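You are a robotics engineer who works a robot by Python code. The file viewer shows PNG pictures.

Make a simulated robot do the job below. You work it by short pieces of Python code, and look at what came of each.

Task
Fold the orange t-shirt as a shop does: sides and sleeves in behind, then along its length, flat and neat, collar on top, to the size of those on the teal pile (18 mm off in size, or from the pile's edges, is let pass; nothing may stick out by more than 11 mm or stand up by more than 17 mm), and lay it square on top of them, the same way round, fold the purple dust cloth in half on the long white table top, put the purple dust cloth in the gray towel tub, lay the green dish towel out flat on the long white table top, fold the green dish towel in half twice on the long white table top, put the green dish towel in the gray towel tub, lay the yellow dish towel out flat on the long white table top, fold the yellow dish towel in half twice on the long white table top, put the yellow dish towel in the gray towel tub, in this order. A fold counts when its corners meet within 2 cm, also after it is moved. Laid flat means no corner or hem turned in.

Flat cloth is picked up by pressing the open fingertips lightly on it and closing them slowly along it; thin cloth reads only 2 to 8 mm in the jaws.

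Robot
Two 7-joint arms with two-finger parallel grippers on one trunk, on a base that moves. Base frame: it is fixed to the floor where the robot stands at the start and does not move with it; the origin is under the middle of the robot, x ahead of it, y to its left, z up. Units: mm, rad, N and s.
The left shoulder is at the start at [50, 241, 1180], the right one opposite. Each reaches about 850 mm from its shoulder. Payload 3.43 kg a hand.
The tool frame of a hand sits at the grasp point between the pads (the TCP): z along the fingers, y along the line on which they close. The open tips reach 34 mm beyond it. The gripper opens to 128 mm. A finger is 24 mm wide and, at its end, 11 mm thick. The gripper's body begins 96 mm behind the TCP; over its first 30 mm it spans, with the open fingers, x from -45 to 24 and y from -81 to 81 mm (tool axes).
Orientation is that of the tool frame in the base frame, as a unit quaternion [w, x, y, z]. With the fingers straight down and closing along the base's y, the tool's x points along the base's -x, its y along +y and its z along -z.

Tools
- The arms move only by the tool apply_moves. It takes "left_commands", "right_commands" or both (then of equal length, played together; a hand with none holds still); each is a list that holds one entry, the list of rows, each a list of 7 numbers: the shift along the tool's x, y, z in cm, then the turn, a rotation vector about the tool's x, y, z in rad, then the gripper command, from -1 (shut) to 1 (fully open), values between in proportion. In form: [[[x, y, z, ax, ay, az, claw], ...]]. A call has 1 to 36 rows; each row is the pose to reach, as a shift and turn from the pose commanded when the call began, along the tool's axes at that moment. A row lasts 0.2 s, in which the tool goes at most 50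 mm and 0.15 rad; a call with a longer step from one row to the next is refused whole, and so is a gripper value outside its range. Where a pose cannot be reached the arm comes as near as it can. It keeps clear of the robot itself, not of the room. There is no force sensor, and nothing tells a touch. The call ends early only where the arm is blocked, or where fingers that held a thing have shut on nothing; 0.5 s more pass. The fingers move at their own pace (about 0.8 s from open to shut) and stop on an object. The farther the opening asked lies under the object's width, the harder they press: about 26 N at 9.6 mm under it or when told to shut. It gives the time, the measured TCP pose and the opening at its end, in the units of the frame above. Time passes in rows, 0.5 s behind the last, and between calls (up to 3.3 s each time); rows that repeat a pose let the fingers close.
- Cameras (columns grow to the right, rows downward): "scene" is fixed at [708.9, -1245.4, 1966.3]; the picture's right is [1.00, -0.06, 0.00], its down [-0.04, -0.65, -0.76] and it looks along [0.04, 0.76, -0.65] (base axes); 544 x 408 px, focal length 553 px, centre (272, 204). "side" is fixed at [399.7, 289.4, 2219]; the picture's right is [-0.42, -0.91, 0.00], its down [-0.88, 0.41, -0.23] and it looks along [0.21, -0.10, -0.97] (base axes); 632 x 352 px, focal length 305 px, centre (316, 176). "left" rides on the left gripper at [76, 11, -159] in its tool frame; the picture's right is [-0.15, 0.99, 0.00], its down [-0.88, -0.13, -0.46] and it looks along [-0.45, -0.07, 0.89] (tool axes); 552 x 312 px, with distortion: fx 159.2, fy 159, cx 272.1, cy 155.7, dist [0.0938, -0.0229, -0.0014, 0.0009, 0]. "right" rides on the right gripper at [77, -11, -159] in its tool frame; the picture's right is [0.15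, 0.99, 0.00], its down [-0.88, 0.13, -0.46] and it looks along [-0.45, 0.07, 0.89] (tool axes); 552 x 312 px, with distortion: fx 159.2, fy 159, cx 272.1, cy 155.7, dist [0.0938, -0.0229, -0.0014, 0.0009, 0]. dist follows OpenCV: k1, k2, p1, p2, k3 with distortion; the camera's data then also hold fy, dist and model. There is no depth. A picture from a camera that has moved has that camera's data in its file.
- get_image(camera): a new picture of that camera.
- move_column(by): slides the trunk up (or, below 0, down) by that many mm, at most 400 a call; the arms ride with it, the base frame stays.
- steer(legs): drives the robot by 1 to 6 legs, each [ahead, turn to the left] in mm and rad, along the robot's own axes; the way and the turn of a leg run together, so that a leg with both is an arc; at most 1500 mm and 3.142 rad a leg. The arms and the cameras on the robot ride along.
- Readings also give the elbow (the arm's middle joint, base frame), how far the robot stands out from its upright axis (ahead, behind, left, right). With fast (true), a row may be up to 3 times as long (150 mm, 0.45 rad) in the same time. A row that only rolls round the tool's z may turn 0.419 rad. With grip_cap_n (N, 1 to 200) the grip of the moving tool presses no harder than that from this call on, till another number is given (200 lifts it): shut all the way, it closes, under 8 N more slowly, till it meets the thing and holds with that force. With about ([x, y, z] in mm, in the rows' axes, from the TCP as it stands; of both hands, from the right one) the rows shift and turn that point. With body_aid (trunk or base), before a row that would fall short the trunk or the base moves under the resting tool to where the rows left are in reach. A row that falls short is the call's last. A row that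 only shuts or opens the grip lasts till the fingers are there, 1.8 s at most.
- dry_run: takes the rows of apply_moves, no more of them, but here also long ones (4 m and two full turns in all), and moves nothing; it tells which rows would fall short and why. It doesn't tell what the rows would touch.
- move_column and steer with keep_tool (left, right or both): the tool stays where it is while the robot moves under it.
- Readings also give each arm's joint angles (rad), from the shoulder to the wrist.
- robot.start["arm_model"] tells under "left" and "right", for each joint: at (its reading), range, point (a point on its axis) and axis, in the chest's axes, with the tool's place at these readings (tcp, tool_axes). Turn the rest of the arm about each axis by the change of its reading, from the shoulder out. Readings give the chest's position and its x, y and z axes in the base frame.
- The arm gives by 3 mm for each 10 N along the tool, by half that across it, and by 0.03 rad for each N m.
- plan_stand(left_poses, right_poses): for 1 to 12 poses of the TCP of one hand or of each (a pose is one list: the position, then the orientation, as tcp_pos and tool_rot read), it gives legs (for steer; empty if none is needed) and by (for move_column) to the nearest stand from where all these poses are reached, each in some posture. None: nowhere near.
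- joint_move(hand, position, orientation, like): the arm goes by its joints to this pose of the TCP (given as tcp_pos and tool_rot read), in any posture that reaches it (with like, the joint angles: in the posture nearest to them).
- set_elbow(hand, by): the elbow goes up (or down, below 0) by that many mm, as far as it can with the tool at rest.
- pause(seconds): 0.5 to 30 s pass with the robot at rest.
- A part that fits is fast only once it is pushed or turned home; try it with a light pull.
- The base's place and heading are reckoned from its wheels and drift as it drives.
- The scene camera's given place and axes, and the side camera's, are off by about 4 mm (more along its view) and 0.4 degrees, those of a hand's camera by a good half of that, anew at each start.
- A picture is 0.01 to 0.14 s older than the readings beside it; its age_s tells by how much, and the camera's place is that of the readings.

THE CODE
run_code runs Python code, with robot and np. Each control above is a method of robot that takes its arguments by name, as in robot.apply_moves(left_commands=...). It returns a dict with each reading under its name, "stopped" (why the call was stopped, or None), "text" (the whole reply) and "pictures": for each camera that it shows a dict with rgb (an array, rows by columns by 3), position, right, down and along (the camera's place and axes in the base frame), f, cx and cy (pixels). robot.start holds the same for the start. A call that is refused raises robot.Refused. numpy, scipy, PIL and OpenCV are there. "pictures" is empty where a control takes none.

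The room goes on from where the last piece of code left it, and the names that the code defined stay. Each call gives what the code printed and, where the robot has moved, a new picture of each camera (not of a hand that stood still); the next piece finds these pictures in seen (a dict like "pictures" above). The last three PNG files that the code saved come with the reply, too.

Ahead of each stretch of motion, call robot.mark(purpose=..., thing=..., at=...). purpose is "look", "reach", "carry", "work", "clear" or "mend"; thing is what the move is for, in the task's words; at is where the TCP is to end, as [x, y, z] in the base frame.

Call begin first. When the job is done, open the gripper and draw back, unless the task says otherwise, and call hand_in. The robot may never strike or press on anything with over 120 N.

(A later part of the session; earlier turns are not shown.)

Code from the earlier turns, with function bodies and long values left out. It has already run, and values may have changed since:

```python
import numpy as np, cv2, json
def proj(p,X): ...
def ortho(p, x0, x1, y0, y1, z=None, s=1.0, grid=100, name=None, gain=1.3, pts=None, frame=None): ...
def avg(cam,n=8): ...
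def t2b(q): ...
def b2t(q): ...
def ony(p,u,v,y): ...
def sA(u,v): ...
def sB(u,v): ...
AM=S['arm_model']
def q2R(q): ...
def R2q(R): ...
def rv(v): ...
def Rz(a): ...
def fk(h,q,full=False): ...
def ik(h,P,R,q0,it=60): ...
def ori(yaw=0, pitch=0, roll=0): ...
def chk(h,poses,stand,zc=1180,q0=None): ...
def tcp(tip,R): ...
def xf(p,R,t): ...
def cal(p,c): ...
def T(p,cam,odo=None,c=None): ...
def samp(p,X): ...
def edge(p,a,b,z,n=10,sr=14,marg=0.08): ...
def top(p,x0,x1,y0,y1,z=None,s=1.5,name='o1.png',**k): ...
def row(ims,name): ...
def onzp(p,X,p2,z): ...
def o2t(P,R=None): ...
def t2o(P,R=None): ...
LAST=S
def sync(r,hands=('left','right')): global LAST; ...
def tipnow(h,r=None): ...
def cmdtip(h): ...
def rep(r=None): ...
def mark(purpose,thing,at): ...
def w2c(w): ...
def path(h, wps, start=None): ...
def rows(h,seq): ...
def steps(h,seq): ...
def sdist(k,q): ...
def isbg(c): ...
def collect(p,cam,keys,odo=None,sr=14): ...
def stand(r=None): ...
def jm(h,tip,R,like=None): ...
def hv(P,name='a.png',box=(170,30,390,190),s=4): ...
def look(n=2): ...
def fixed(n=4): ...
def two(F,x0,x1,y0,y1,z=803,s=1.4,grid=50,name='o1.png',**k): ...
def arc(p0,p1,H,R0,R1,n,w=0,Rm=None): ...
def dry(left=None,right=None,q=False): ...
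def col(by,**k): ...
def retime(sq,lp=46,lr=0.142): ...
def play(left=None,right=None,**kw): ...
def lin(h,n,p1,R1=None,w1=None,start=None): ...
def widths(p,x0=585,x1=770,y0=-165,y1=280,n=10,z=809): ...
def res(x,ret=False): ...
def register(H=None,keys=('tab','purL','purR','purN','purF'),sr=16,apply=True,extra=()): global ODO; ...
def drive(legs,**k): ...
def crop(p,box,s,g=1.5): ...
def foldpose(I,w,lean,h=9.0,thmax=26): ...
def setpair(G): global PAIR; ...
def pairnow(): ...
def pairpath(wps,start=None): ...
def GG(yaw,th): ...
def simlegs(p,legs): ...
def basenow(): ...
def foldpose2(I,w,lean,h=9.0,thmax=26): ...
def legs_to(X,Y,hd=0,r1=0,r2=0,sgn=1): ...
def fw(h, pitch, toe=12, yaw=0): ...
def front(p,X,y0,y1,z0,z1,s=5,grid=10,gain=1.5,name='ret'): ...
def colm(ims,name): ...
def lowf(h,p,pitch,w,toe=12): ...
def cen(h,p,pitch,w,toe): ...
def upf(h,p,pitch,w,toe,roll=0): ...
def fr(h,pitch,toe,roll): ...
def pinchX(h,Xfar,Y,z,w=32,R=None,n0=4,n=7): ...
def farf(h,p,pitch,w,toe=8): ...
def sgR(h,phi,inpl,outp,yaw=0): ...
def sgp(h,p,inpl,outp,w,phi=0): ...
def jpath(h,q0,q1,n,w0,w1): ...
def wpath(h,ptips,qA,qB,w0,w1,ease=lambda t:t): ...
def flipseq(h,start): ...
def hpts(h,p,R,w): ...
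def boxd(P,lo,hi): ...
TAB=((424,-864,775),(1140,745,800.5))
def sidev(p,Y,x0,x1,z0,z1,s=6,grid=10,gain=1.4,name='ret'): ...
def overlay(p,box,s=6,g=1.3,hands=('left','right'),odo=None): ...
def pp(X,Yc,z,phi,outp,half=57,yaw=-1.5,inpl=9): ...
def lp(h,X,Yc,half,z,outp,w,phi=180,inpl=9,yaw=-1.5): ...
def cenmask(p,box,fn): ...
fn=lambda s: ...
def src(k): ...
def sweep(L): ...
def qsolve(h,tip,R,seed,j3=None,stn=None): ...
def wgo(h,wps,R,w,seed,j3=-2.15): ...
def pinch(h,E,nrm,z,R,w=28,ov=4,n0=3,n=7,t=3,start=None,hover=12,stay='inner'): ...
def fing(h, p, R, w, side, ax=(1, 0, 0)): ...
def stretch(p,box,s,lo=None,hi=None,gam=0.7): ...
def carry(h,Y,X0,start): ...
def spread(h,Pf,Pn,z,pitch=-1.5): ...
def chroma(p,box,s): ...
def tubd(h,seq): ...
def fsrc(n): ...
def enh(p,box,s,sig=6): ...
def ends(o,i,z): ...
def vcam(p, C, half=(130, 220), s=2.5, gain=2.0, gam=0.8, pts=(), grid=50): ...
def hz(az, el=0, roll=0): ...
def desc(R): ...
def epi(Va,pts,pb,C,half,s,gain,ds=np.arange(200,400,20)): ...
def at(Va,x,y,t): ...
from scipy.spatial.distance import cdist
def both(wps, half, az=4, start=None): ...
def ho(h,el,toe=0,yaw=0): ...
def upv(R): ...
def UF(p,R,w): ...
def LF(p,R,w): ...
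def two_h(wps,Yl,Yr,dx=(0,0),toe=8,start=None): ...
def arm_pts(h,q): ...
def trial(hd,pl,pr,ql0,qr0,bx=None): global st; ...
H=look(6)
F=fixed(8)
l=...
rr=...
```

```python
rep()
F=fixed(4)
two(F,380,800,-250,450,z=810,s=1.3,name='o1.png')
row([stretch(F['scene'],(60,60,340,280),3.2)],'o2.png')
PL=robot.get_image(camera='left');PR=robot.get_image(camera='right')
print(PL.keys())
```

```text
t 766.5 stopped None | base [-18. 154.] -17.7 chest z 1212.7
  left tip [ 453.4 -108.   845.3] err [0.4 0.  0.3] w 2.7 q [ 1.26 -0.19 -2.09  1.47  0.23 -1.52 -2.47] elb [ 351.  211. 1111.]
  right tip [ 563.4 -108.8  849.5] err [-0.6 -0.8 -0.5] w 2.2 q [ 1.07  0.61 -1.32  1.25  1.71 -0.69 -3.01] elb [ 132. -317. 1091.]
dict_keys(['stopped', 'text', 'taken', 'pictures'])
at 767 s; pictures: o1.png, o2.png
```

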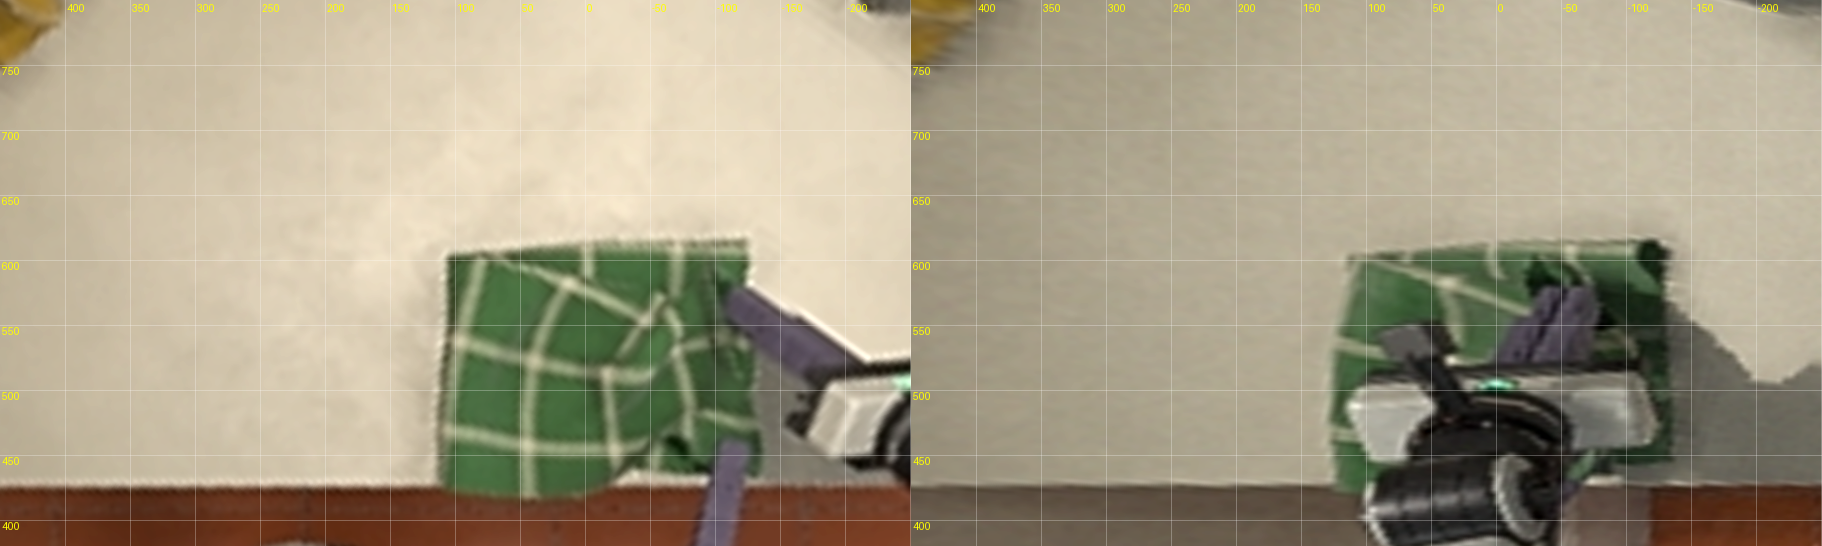

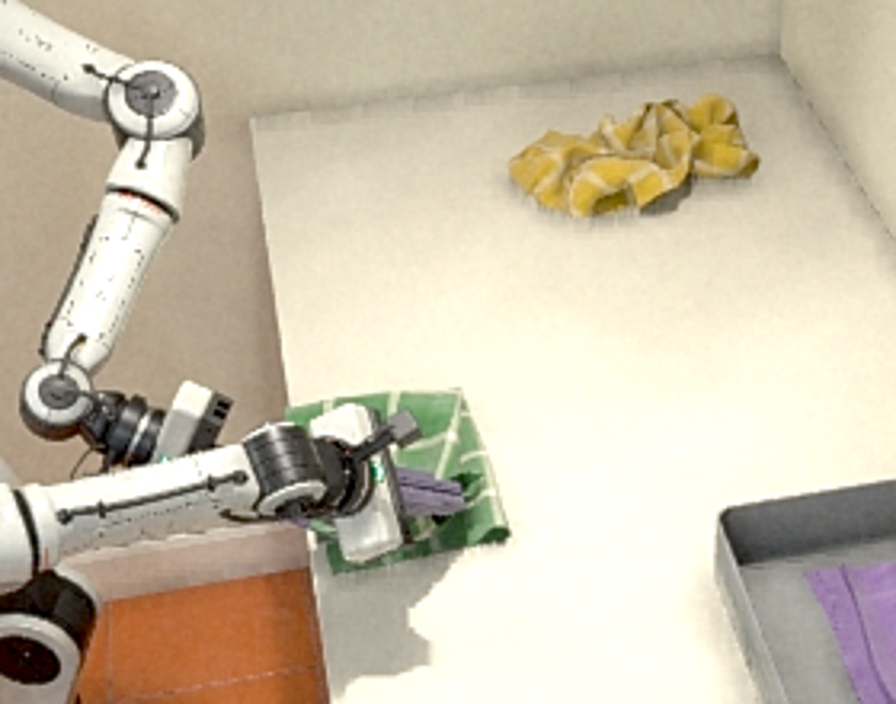

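```python
W=look(3)
row([stretch(W['left'],(0,0,552,312),1.7,hi=230),stretch(W['right'],(0,0,552,312),1.7,hi=230)],'o1.png')
import re
names=[k for k in range(240,275)]
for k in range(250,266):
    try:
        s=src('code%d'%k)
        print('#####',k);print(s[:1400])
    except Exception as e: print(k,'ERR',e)
```

```text
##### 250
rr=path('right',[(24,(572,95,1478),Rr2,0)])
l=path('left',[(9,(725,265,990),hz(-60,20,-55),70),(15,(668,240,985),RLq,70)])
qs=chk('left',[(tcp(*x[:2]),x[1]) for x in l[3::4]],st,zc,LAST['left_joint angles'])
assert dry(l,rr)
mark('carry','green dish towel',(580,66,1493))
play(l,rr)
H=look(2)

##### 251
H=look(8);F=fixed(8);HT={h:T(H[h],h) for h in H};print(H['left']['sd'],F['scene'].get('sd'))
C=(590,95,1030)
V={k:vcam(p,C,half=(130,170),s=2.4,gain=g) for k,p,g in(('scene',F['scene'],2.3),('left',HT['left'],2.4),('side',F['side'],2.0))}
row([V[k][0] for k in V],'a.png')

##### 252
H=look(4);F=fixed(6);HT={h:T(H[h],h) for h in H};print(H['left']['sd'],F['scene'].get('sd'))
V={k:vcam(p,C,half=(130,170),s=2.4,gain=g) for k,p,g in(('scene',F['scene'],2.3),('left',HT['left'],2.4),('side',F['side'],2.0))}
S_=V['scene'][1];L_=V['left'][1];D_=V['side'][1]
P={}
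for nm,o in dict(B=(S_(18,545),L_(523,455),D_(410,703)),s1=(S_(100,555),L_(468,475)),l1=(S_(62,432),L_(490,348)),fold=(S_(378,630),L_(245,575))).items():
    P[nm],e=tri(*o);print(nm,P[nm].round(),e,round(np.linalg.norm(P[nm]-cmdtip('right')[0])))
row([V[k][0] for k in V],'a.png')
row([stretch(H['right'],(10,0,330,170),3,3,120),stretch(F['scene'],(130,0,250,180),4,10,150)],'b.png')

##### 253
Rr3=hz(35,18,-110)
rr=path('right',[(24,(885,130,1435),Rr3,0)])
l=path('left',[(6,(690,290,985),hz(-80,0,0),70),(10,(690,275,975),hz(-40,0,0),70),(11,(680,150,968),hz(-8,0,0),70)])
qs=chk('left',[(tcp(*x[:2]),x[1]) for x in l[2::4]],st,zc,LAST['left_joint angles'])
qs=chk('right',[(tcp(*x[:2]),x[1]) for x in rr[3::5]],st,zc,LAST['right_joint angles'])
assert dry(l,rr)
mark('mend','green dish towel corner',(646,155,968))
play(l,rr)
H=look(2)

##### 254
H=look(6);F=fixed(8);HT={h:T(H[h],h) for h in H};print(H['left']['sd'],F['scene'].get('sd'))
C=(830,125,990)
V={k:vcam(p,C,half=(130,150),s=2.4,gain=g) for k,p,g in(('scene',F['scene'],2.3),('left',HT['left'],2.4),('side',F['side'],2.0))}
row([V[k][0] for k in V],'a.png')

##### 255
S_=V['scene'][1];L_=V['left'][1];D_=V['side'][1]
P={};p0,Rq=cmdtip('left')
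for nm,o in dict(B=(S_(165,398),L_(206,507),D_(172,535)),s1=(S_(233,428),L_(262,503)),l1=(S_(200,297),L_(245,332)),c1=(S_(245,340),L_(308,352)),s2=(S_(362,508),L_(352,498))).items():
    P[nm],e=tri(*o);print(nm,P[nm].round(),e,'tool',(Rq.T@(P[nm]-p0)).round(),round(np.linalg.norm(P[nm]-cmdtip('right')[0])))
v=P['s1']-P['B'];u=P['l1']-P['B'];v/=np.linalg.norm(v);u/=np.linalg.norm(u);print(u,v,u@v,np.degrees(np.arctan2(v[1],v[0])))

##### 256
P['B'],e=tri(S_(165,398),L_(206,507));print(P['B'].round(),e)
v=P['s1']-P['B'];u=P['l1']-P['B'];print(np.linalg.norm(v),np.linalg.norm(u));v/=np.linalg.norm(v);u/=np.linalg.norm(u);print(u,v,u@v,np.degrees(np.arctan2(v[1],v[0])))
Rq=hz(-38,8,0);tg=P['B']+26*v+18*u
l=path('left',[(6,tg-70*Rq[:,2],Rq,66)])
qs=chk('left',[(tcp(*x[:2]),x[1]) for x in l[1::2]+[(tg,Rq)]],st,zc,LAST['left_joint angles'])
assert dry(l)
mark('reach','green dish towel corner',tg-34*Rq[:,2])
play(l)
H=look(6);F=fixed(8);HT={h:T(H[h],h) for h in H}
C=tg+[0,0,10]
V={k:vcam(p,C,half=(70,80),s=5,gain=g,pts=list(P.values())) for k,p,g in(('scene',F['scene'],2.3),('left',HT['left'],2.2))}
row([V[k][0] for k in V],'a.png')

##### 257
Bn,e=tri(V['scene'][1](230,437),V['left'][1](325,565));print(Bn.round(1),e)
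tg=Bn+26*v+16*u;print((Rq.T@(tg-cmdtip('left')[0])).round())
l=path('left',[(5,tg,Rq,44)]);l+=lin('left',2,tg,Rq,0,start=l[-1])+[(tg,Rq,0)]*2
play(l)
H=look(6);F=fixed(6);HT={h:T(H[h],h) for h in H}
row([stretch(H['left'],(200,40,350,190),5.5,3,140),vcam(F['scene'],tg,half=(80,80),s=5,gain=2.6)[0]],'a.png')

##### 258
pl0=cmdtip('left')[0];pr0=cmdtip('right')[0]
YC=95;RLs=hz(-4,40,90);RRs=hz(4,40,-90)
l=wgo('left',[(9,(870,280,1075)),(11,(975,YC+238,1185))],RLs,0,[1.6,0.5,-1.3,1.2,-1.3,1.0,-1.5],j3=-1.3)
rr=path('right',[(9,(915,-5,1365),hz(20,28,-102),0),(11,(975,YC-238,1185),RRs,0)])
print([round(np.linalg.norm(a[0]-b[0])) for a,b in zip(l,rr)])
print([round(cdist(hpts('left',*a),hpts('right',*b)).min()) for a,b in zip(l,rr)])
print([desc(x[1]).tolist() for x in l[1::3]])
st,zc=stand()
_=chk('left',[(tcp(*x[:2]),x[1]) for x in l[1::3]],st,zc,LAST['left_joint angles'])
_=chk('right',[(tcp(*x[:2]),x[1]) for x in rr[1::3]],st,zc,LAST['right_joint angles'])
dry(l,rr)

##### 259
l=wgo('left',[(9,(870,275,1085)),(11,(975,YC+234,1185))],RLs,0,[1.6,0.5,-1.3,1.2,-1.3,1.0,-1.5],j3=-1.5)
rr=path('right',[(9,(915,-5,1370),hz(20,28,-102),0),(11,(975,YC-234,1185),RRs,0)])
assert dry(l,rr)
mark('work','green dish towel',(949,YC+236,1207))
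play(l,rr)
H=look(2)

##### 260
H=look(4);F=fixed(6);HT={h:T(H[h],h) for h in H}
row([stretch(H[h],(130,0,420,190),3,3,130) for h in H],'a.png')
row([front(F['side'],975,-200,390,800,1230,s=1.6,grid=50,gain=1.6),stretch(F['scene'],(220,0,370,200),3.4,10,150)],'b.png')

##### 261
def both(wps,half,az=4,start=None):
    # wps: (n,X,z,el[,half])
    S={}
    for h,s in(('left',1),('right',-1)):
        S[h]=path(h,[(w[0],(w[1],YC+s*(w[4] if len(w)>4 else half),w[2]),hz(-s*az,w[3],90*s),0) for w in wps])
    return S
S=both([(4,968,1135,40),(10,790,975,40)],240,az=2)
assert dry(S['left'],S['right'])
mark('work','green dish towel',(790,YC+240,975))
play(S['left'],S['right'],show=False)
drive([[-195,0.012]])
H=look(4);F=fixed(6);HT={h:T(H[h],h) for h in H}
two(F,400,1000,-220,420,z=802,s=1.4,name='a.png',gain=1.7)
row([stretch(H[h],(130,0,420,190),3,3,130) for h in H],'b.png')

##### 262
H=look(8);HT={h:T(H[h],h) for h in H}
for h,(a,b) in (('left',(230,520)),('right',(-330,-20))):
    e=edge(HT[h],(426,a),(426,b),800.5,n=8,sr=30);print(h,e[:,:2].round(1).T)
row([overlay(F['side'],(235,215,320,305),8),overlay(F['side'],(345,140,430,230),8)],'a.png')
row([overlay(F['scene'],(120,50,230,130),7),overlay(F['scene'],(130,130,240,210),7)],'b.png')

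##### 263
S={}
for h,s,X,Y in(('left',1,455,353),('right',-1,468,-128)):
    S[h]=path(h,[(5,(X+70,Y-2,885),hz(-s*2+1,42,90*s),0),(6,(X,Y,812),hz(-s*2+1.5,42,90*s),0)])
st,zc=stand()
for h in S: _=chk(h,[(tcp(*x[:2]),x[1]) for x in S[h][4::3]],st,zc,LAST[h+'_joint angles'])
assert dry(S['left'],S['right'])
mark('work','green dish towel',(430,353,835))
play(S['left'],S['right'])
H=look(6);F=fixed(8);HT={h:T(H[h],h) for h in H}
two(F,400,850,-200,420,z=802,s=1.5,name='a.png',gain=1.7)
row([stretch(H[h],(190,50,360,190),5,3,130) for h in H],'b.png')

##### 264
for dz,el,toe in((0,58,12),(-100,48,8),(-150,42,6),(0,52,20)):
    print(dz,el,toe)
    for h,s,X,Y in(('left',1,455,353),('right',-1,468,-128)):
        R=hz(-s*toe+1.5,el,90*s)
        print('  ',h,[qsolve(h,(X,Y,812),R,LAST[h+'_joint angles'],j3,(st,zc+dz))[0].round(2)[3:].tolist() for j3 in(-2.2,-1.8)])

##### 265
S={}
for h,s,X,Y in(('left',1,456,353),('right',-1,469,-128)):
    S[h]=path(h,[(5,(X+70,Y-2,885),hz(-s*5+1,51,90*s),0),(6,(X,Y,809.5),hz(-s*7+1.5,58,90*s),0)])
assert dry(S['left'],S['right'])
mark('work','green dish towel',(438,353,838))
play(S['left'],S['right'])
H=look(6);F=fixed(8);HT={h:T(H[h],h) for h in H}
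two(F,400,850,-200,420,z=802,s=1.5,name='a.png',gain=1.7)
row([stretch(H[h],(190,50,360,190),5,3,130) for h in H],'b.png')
at 767 s; pictures: o1.png
```

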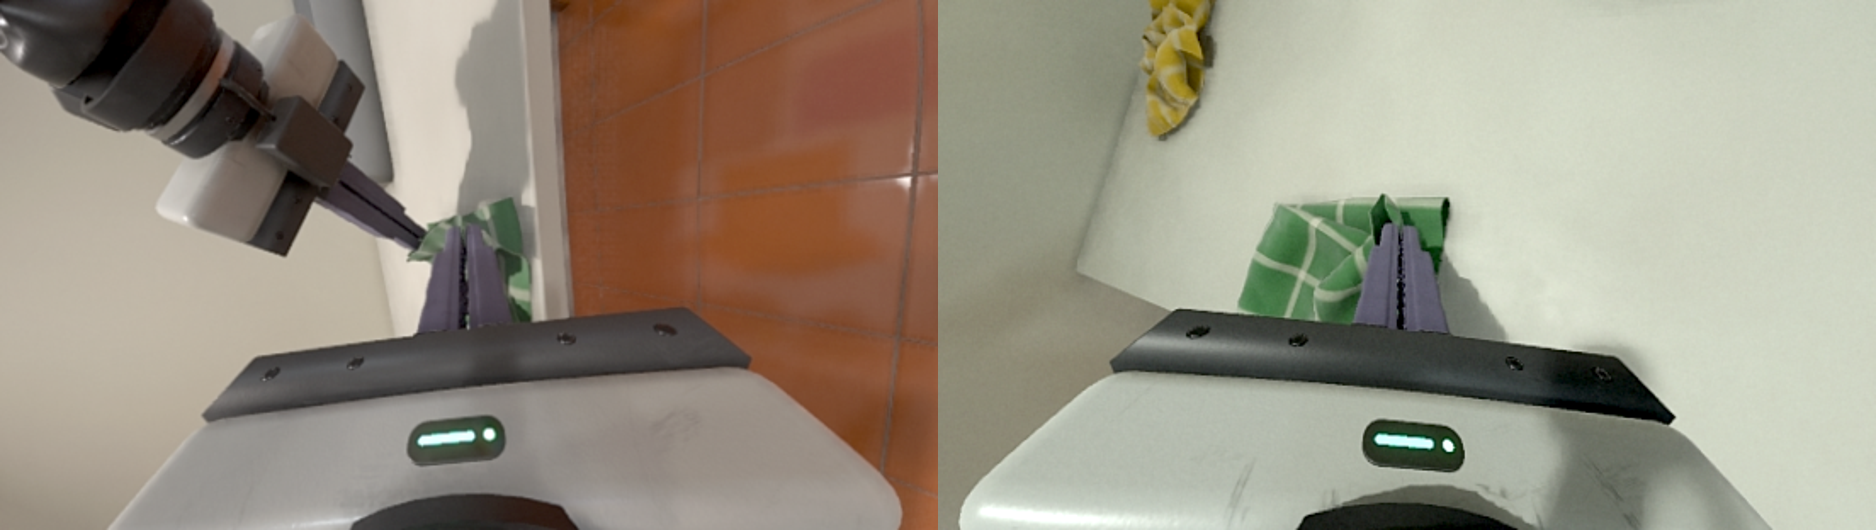

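```python
k=266
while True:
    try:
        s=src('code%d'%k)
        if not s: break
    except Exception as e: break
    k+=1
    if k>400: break
print(k)
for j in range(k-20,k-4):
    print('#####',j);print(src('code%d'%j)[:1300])
```

```text
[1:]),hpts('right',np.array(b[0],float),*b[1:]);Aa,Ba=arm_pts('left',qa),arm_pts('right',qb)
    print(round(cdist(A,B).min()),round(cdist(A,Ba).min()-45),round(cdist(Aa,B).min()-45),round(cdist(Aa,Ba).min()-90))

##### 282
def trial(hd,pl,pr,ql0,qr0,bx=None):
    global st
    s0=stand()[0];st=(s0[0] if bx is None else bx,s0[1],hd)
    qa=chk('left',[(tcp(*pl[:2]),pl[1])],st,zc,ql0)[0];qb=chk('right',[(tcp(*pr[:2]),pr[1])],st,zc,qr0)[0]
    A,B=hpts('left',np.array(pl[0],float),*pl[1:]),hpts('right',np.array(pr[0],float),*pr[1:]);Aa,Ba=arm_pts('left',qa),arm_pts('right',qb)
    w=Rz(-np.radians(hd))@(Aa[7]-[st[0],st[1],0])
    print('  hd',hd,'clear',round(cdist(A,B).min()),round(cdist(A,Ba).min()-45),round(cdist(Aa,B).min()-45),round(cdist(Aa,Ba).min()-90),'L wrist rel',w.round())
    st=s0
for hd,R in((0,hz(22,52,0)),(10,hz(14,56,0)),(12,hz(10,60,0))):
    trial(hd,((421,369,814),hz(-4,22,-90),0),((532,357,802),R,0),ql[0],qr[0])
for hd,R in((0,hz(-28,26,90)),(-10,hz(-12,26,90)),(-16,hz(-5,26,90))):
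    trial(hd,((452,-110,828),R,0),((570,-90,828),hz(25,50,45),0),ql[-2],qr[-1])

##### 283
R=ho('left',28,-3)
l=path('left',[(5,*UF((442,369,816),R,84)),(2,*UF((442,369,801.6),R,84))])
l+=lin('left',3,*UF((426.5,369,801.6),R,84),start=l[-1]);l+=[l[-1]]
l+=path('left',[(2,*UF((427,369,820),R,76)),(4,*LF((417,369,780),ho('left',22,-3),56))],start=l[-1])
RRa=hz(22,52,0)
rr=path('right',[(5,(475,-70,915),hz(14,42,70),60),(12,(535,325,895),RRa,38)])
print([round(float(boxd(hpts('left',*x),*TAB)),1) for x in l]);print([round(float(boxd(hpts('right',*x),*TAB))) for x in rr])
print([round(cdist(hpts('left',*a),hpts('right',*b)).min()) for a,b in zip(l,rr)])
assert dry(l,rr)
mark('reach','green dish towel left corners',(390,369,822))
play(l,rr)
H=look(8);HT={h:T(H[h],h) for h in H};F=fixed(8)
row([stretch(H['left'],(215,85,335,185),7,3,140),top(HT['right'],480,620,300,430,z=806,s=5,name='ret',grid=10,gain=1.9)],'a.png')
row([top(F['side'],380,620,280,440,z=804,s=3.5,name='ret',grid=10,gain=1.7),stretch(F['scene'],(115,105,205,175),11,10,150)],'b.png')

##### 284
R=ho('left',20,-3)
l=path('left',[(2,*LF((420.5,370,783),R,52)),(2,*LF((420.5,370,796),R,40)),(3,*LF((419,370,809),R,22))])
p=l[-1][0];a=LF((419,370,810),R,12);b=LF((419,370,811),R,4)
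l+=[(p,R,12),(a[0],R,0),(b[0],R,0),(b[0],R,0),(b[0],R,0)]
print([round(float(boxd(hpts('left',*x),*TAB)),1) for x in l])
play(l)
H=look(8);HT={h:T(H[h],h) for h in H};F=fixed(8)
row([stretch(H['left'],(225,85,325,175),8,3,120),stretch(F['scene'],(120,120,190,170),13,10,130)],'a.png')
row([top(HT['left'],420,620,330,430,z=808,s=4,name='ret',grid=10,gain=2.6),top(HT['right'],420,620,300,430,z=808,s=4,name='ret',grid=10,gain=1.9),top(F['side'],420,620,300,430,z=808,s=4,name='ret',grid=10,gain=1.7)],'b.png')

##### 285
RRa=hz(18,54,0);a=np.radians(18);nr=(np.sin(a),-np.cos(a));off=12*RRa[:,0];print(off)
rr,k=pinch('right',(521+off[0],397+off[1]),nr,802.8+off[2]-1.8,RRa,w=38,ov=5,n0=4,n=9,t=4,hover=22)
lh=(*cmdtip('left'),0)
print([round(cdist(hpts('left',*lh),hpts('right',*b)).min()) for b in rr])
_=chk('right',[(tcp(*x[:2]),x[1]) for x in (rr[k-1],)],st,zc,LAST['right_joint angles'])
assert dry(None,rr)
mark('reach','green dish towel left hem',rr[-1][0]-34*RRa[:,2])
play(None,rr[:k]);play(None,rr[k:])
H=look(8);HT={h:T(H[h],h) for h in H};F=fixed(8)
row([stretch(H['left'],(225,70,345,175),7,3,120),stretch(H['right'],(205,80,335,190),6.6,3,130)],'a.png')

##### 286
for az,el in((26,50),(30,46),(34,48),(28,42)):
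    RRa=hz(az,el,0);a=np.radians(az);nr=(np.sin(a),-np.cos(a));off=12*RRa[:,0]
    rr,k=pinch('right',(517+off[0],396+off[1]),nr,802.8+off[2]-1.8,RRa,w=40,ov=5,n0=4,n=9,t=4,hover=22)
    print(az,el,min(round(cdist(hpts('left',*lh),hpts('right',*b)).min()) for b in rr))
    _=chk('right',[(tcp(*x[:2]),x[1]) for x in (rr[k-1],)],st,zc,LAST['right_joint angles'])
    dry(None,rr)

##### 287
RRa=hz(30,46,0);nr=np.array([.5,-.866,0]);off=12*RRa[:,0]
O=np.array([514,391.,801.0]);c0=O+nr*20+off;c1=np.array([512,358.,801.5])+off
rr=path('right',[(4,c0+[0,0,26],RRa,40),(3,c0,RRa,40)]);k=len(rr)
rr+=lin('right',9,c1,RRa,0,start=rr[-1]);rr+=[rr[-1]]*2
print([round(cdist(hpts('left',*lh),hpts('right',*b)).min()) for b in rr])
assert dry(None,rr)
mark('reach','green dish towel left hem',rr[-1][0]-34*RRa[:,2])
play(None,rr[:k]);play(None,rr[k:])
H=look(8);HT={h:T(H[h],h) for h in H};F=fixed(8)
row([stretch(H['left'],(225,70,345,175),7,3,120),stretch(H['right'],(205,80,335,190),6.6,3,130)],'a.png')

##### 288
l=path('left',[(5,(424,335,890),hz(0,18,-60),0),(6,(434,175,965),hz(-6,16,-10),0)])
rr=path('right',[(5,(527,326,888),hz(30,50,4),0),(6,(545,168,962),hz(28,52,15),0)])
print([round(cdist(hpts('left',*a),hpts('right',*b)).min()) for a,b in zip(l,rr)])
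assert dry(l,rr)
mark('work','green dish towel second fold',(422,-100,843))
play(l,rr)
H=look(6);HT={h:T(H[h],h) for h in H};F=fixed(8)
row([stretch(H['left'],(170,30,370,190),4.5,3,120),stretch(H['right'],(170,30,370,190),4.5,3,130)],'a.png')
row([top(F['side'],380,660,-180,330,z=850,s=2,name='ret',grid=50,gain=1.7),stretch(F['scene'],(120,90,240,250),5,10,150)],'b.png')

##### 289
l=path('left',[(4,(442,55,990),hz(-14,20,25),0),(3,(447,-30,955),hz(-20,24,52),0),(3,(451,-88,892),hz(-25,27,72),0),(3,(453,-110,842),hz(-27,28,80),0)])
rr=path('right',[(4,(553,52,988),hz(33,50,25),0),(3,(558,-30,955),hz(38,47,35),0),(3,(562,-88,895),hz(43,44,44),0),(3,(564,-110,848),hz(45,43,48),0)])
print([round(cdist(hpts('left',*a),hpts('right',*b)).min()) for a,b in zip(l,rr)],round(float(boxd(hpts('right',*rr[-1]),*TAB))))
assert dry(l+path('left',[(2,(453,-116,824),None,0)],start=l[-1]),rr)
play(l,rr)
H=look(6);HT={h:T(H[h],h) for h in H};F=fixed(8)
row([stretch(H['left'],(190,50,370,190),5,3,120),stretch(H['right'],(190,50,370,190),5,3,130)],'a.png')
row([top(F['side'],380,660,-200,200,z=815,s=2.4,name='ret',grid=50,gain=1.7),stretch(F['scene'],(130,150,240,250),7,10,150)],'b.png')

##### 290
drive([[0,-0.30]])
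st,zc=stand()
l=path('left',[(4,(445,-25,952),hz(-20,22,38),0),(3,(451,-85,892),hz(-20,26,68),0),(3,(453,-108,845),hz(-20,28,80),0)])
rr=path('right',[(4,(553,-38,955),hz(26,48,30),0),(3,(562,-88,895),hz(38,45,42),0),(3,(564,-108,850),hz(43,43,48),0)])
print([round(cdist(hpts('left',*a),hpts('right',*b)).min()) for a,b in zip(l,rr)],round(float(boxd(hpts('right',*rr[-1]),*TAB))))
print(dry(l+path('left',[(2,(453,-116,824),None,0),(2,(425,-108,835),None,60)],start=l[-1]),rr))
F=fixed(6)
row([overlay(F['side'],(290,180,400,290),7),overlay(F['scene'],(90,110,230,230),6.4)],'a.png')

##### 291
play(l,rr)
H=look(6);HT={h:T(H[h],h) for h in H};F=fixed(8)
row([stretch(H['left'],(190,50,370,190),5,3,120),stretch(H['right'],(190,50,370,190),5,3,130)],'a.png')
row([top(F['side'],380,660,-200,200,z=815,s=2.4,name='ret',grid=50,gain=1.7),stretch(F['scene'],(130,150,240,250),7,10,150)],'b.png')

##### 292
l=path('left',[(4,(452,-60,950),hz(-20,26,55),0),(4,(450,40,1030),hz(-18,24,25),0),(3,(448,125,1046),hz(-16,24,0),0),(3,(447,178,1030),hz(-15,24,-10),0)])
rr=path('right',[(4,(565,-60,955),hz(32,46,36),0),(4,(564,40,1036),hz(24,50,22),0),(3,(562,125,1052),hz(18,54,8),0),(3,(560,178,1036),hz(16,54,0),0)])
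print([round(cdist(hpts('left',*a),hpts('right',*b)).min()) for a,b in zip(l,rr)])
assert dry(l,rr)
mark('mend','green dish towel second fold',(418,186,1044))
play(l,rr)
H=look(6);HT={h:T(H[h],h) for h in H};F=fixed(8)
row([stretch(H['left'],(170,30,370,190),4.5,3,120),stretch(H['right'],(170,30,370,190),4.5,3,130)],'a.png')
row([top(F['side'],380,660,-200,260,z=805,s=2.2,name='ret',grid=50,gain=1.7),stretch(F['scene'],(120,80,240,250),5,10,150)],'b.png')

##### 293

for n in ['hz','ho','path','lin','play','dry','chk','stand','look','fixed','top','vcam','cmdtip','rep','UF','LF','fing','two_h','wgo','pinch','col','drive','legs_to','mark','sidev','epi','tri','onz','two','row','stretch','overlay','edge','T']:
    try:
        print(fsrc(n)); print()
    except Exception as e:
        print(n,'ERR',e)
at 767 s; pictures: none, as the robot has not moved
```

```python
H=look(6);HT={h:T(H[h],h) for h in H};F=fixed(8)
C=(540,-50,830)
V={k:vcam(p,C,half=(120,110),s=3.2,gain=g) for k,p,g in(('right',HT['right'],1.7),('left',HT['left'],1.9),('side',F['side'],1.7),('scene',F['scene'],1.9))}
row([V[k][0] for k in ('right','left')],'a.png');row([V[k][0] for k in ('side','scene')],'b.png')
for k in V: print(k,np.round({**HT,**F}[k]['position']))
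```

```text
right [ 522. -216. 1025.]
left [ 266. -123.  940.]
side [ 446.  212. 2219.]
scene [  469. -1355.  1969.]
at 767 s; pictures: a.png, b.png
```

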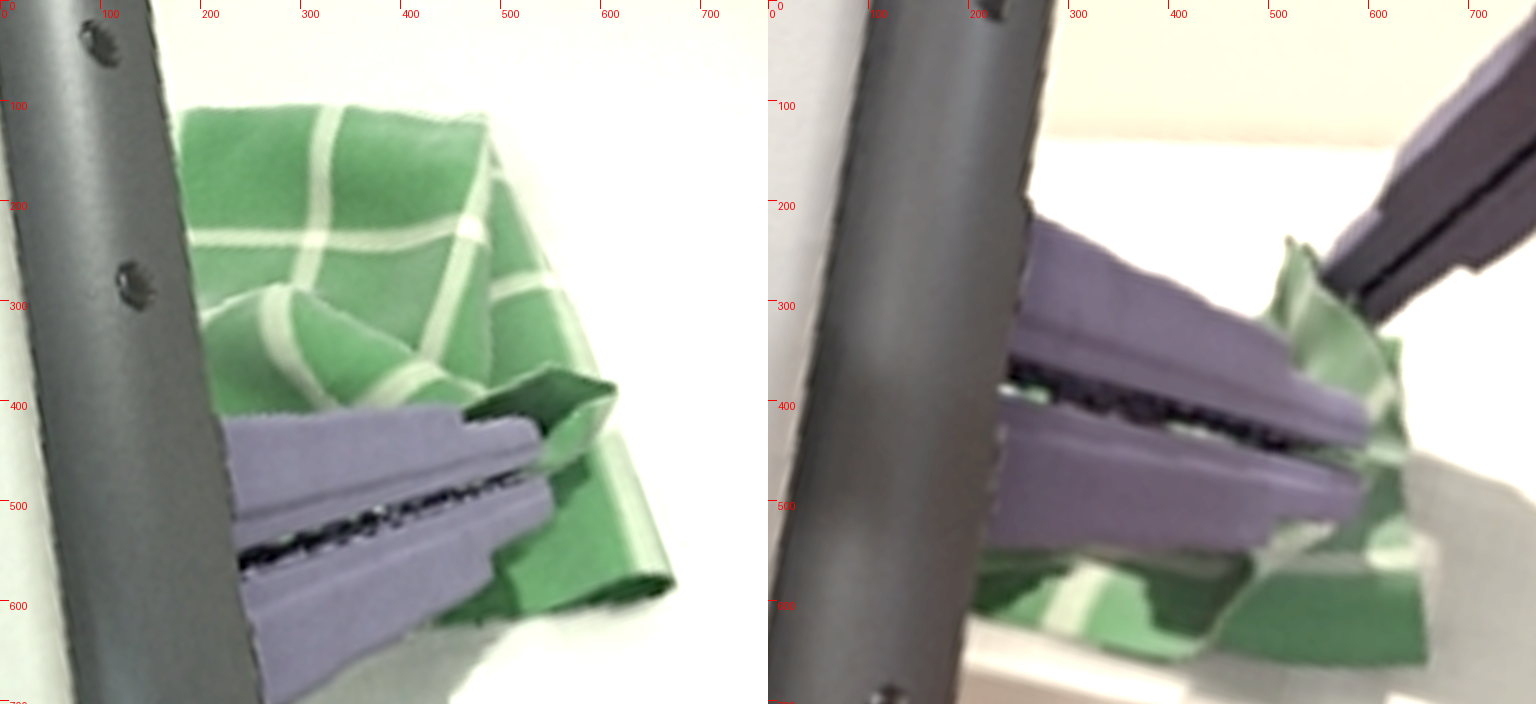

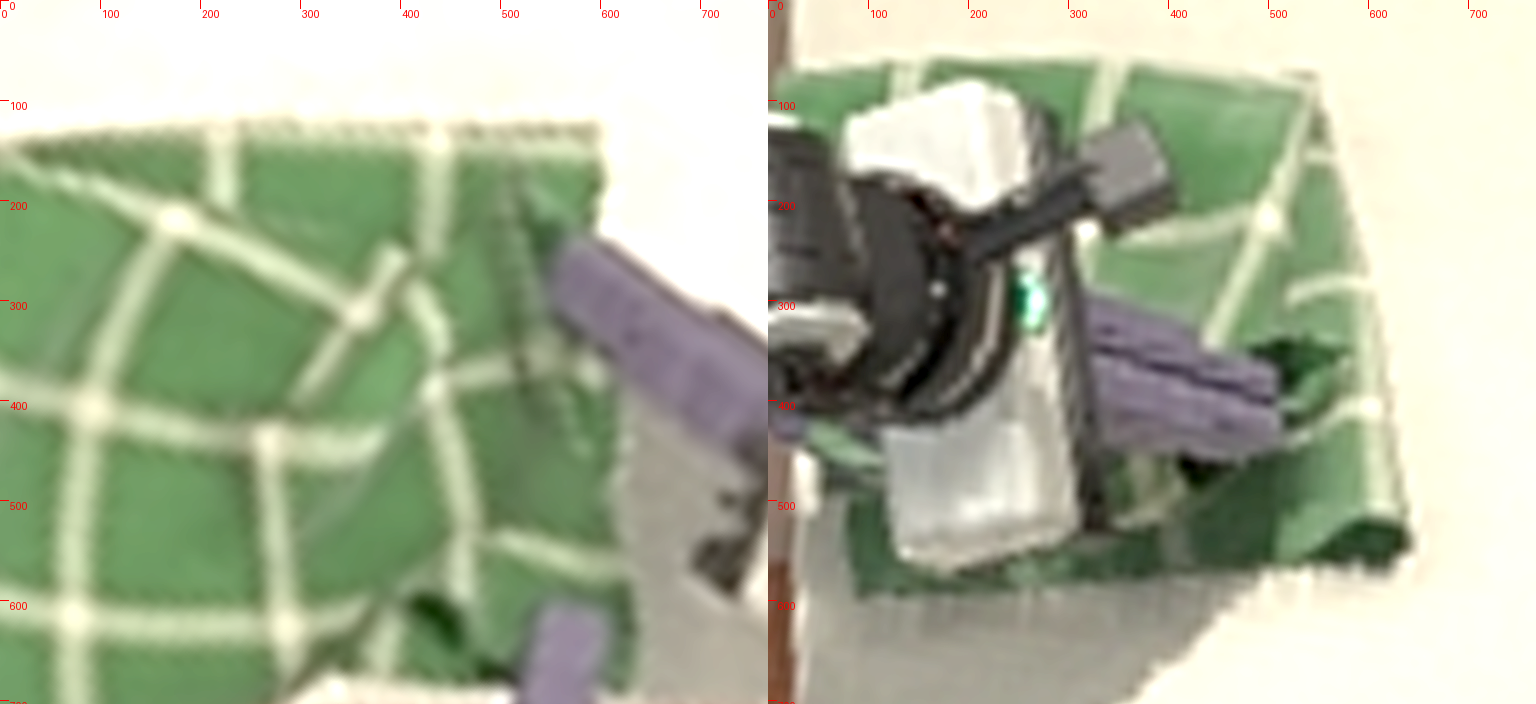

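```python
st,zc=stand();print(st,zc)
print(np.round(AM['left']['range'] if 'range' in AM['left'] else 0,2))
def relay(RLa,RLm,Ya=150,za=1030,Xl=450):
    l=path('left',[(5,(452,20,965),RLm,0),(5,(Xl,Ya-15,za+12),RLa,0),(2,(Xl,Ya+8,za-4),RLa,0)])
    rr=path('right',[(5,(567,20,970),hz(34,46,38),0),(5,(Xl+116,Ya-15,za+17),hz(28,52,24),0),(2,(Xl+116,Ya+8,za+1),hz(28,52,24),0)])
    return l,rr
for RLa,RLm in((hz(0,30,50),hz(-12,28,66)),(hz(-10,48,55),hz(-15,38,68)),(hz(5,24,40),hz(-8,26,60)),(hz(-5,40,60),hz(-12,34,70)),(hz(-20,55,60),hz(-20,42,70))):
    l,rr=relay(RLa,RLm)
    print(desc(RLa),min(round(cdist(hpts('left',*a),hpts('right',*b)).min()) for a,b in zip(l,rr)))
    _=chk('left',[(tcp(*x[:2]),x[1]) for x in (l[4],l[-1])],st,zc,LAST['left_joint angles'])
    print(dry(l,rr,q=True))
```

```text
(np.float64(-17.522988135987678), np.float64(153.2631060662654), np.float64(-17.728445450441193)) 1212.7
[[-1.15  2.97]
 [-0.4   2.57]
 [-2.57  2.57]
 [ 0.03  2.51]
 [-2.86  2.86]
 [-2.01  2.01]
 [-3.    3.  ]]
[ 0. 30. 50.] 40
left [423.  26. 981.] err 0.1 0.0 q [ 1.43  0.14 -1.89  2.09  0.33 -1.91 -2.26] elb [ 402.  298. 1162.]
left [ 421.  158. 1043.] err 0.2 0.0 q [ 1.82  0.33 -1.99  2.45  0.77 -1.98 -1.62] elb [ 407.  359. 1278.]
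True
[-10.  48.  55.] 13
left [426.  27. 986.] err 0.0 0.0 q [ 1.48  0.23 -1.78  2.11  0.53 -1.77 -2.4 ] elb [ 409.  323. 1180.]
left [ 428.  162. 1051.] err 0.1 0.0 q [ 1.58  0.68 -1.52  2.45  0.91 -1.82 -2.3 ] elb [ 400.  461. 1215.]
True
[ 5. 24. 40.] 51
left [422.  24. 980.] err 0.1 0.0 q [ 1.41  0.08 -1.9   2.03  0.33 -1.99 -2.11] elb [ 396.  280. 1155.]
left [ 419.  155. 1040.] err 0.2 0.0 q [ 1.95  0.1  -2.15  2.38  0.92 -1.97 -1.16] elb [ 387.  293. 1316.]
True
[-5. 40. 60.] 30
left [424.  26. 984.] err 0.0 0.0 q [ 1.46  0.17 -1.82  2.09  0.47 -1.85 -2.36] elb [ 406.  306. 1174.]
left [ 424.  160. 1048.] err 0.1 0.0 q [ 1.58  0.57 -1.64  2.47  0.75 -1.96 -2.2 ] elb [ 408.  427. 1213.]
True
[-20.  55.  60.] 10
left [428.  29. 988.] err 0.0 0.0 q [ 1.52  0.3  -1.77  2.14  0.61 -1.65 -2.52] elb [ 413.  345. 1194.]
left [ 432.  165. 1054.] err 0.0 0.0 q [ 1.65  0.81 -1.5   2.4   1.09 -1.6  -2.66] elb [ 384.  500. 1231.]
True
at 767 s; pictures: scene, side
```

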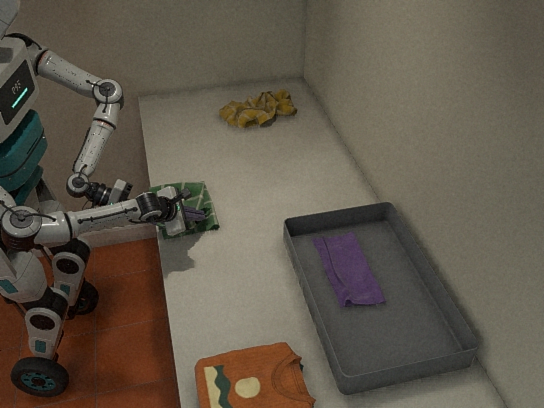

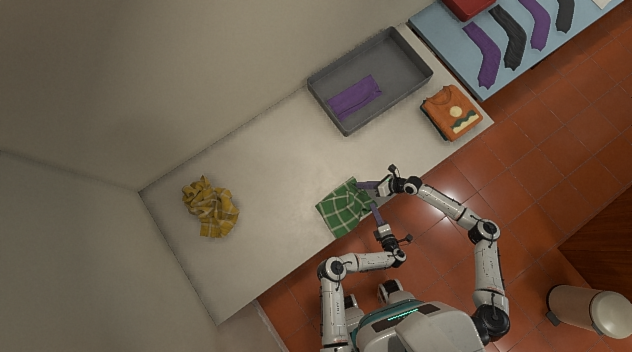

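```python
l=path('left',[(5,(452,20,965),hz(-10,27,62),0),(5,(452,135,1042),hz(2,28,45),0),(2,(452,158,1026),hz(2,28,45),0)])
rr=path('right',[(5,(564,20,970),hz(34,46,36),0),(5,(564,135,1046),hz(26,52,20),0),(2,(564,158,1030),hz(26,52,20),0)])
print(min(round(cdist(hpts('left',*a),hpts('right',*b)).min()) for a,b in zip(l,rr)))
assert dry(l,rr)
mark('mend','green dish towel second fold',(422,157,1042))
play(l,rr)
H=look(6);HT={h:T(H[h],h) for h in H};F=fixed(8)
row([stretch(H['left'],(170,30,370,190),4.5,3,120),stretch(H['right'],(170,30,370,190),4.5,3,130)],'a.png')
row([top(F['side'],380,660,-200,260,z=805,s=2.2,name='ret',grid=50,gain=1.7),stretch(F['scene'],(120,80,240,250),5,10,150)],'b.png')
```

```text
35
left steps (np.float64(44.9), 0.115) right steps (np.float64(46.9), 0.058) every row is in reach
t 769.7 stopped None | base [-18. 154.] -17.7 chest z 1212.9
  left tip [ 452.   157.2 1026.3] err [-0.  -0.8  0.3] w 2.7 q [ 1.94  0.22 -2.11  2.42  0.86 -1.91 -1.37] elb [ 393.  327. 1315.]
  right tip [ 562.9  157.6 1030.1] err [-1.1 -0.4  0.1] w 2.2 q [ 1.58  0.02 -1.48  1.42  1.15 -1.13 -2.08] elb [ 257. -172. 1217.]
at 770 s; pictures: scene, right, left, side, a.png, b.png
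```

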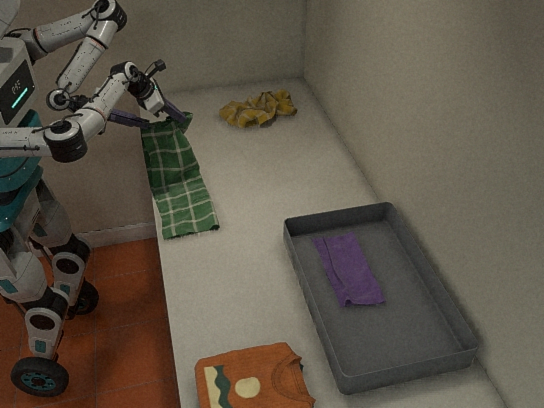

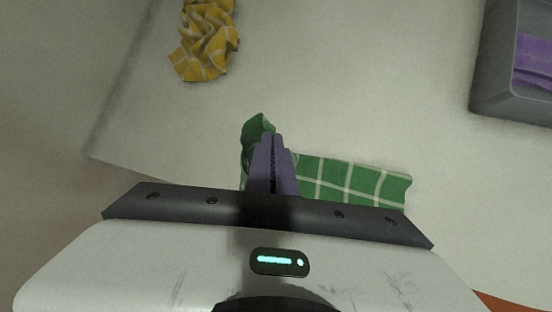

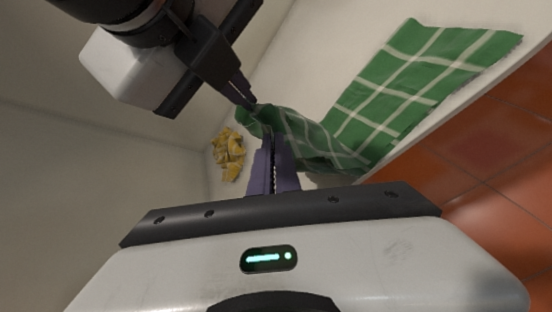

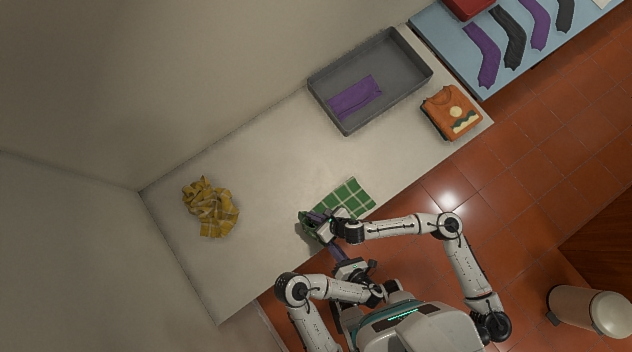

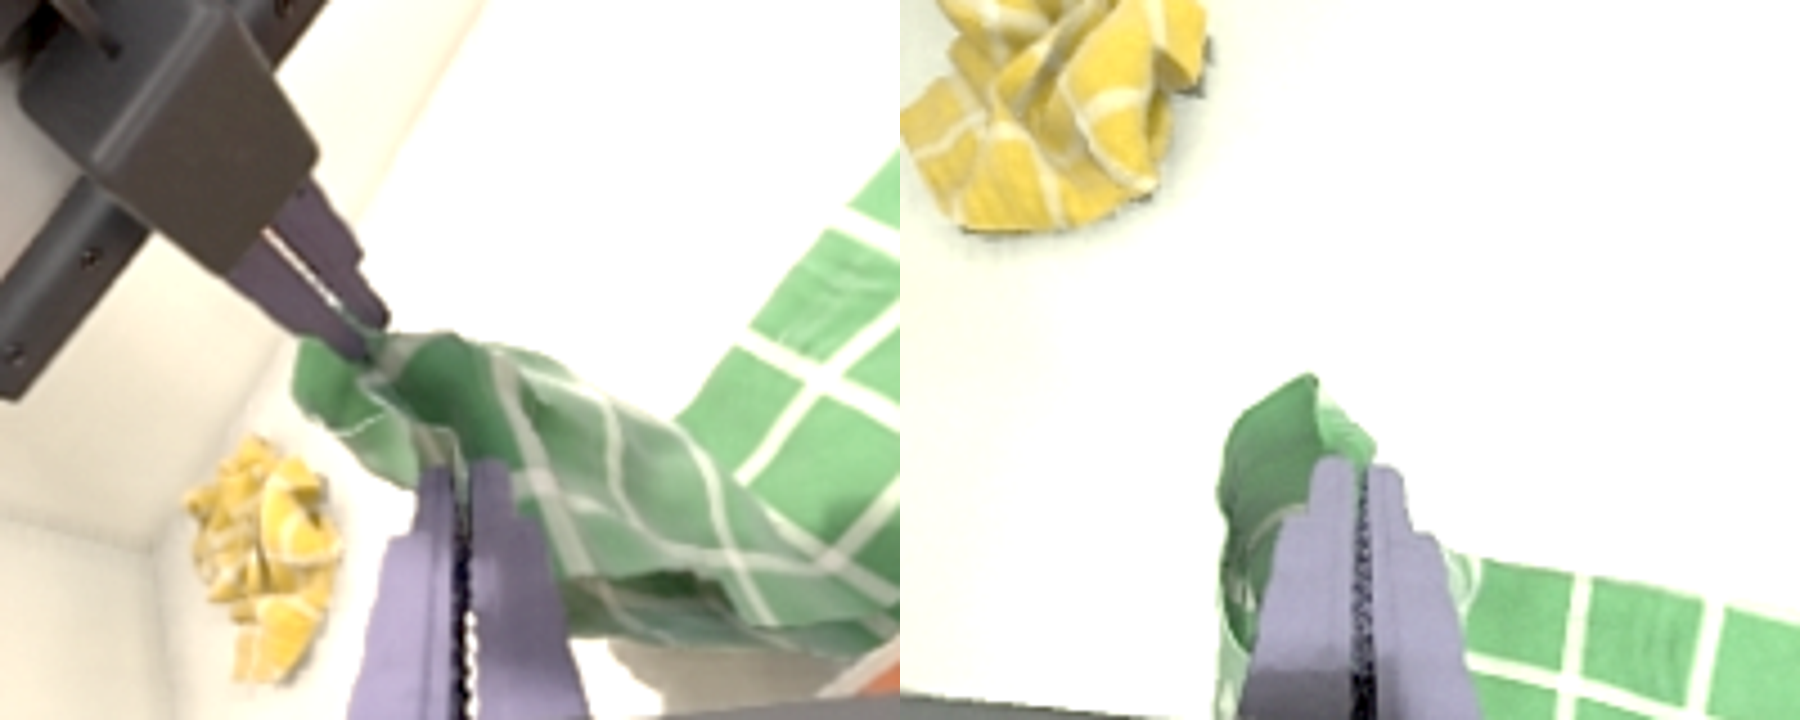

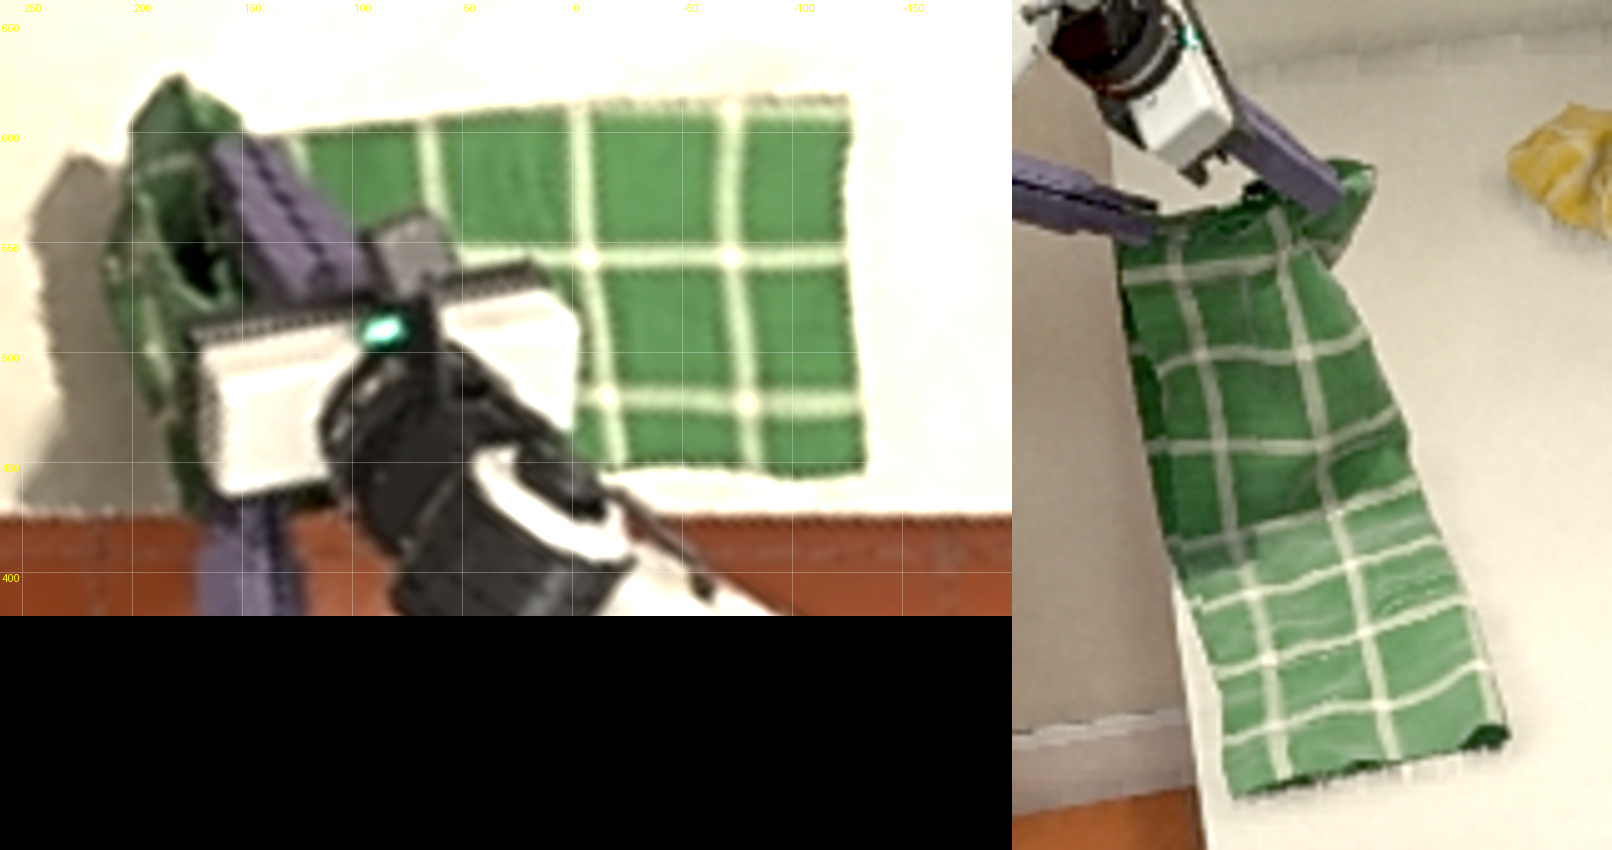

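```python
l=path('left',[(5,(453,35,922),hz(-10,27,66),0),(4,(455,-62,852),hz(-17,28,78),0),(2,(455,-97,832),hz(-20,28,82),0)])
rr=path('right',[(5,(565,35,926),hz(34,46,36),0),(4,(566,-62,856),hz(41,44,45),0),(2,(566,-99,836),hz(43,43,48),0)])
print(min(round(cdist(hpts('left',*a),hpts('right',*b)).min()) for a,b in zip(l,rr)),round(float(boxd(hpts('right',*rr[-1]),*TAB))),round(float(boxd(hpts('left',*l[-1]),*TAB))))
assert dry(l+path('left',[(2,(455,-116,824),None,0)],start=l[-1]),rr+path('right',[(2,(566,-116,828),None,0)],start=rr[-1]))
mark('work','green dish towel second fold',(427,-87,848))
play(l,rr)
H=look(6);HT={h:T(H[h],h) for h in H};F=fixed(8)
row([stretch(H['left'],(190,50,370,190),5,3,120),stretch(H['right'],(190,50,370,190),5,3,130)],'a.png')
row([top(F['side'],380,660,-200,200,z=815,s=2.4,name='ret',grid=50,gain=1.7),stretch(F['scene'],(130,150,240,250),7,10,150)],'b.png')
```

```text
36 24 20
left steps (np.float64(41.2), 0.13) right steps (np.float64(43.6), 0.058) right hand would fall short: row 12, 13 (row 12: joint 7 at its end (1 is at the shoulder); short by 8.0 mm and 0.0 rad; another posture of the arm reaches the last pose; with body_aid the robot looks for a place from which the rows are in reach)
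Traceback (most recent call last):
  File "code301", line 5, in <module>
    assert dry(l+path('left',[(2,(455,-116,824),None,0)],start=l[-1]),rr+path('right',[(2,(566,-116,828),None,0)],start=rr[-1]))
           ~~~^^^^^^^^^^^^^^^^^^^^^^^^^^^^^^^^^^^^^^^^^^^^^^^^^^^^^^^^^^^^^^^^^^^^^^^^^^^^^^^^^^^^^^^^^^^^^^^^^^^^^^^^^^^^^^^^^^
AssertionError
at 770 s; pictures: scene, side
```

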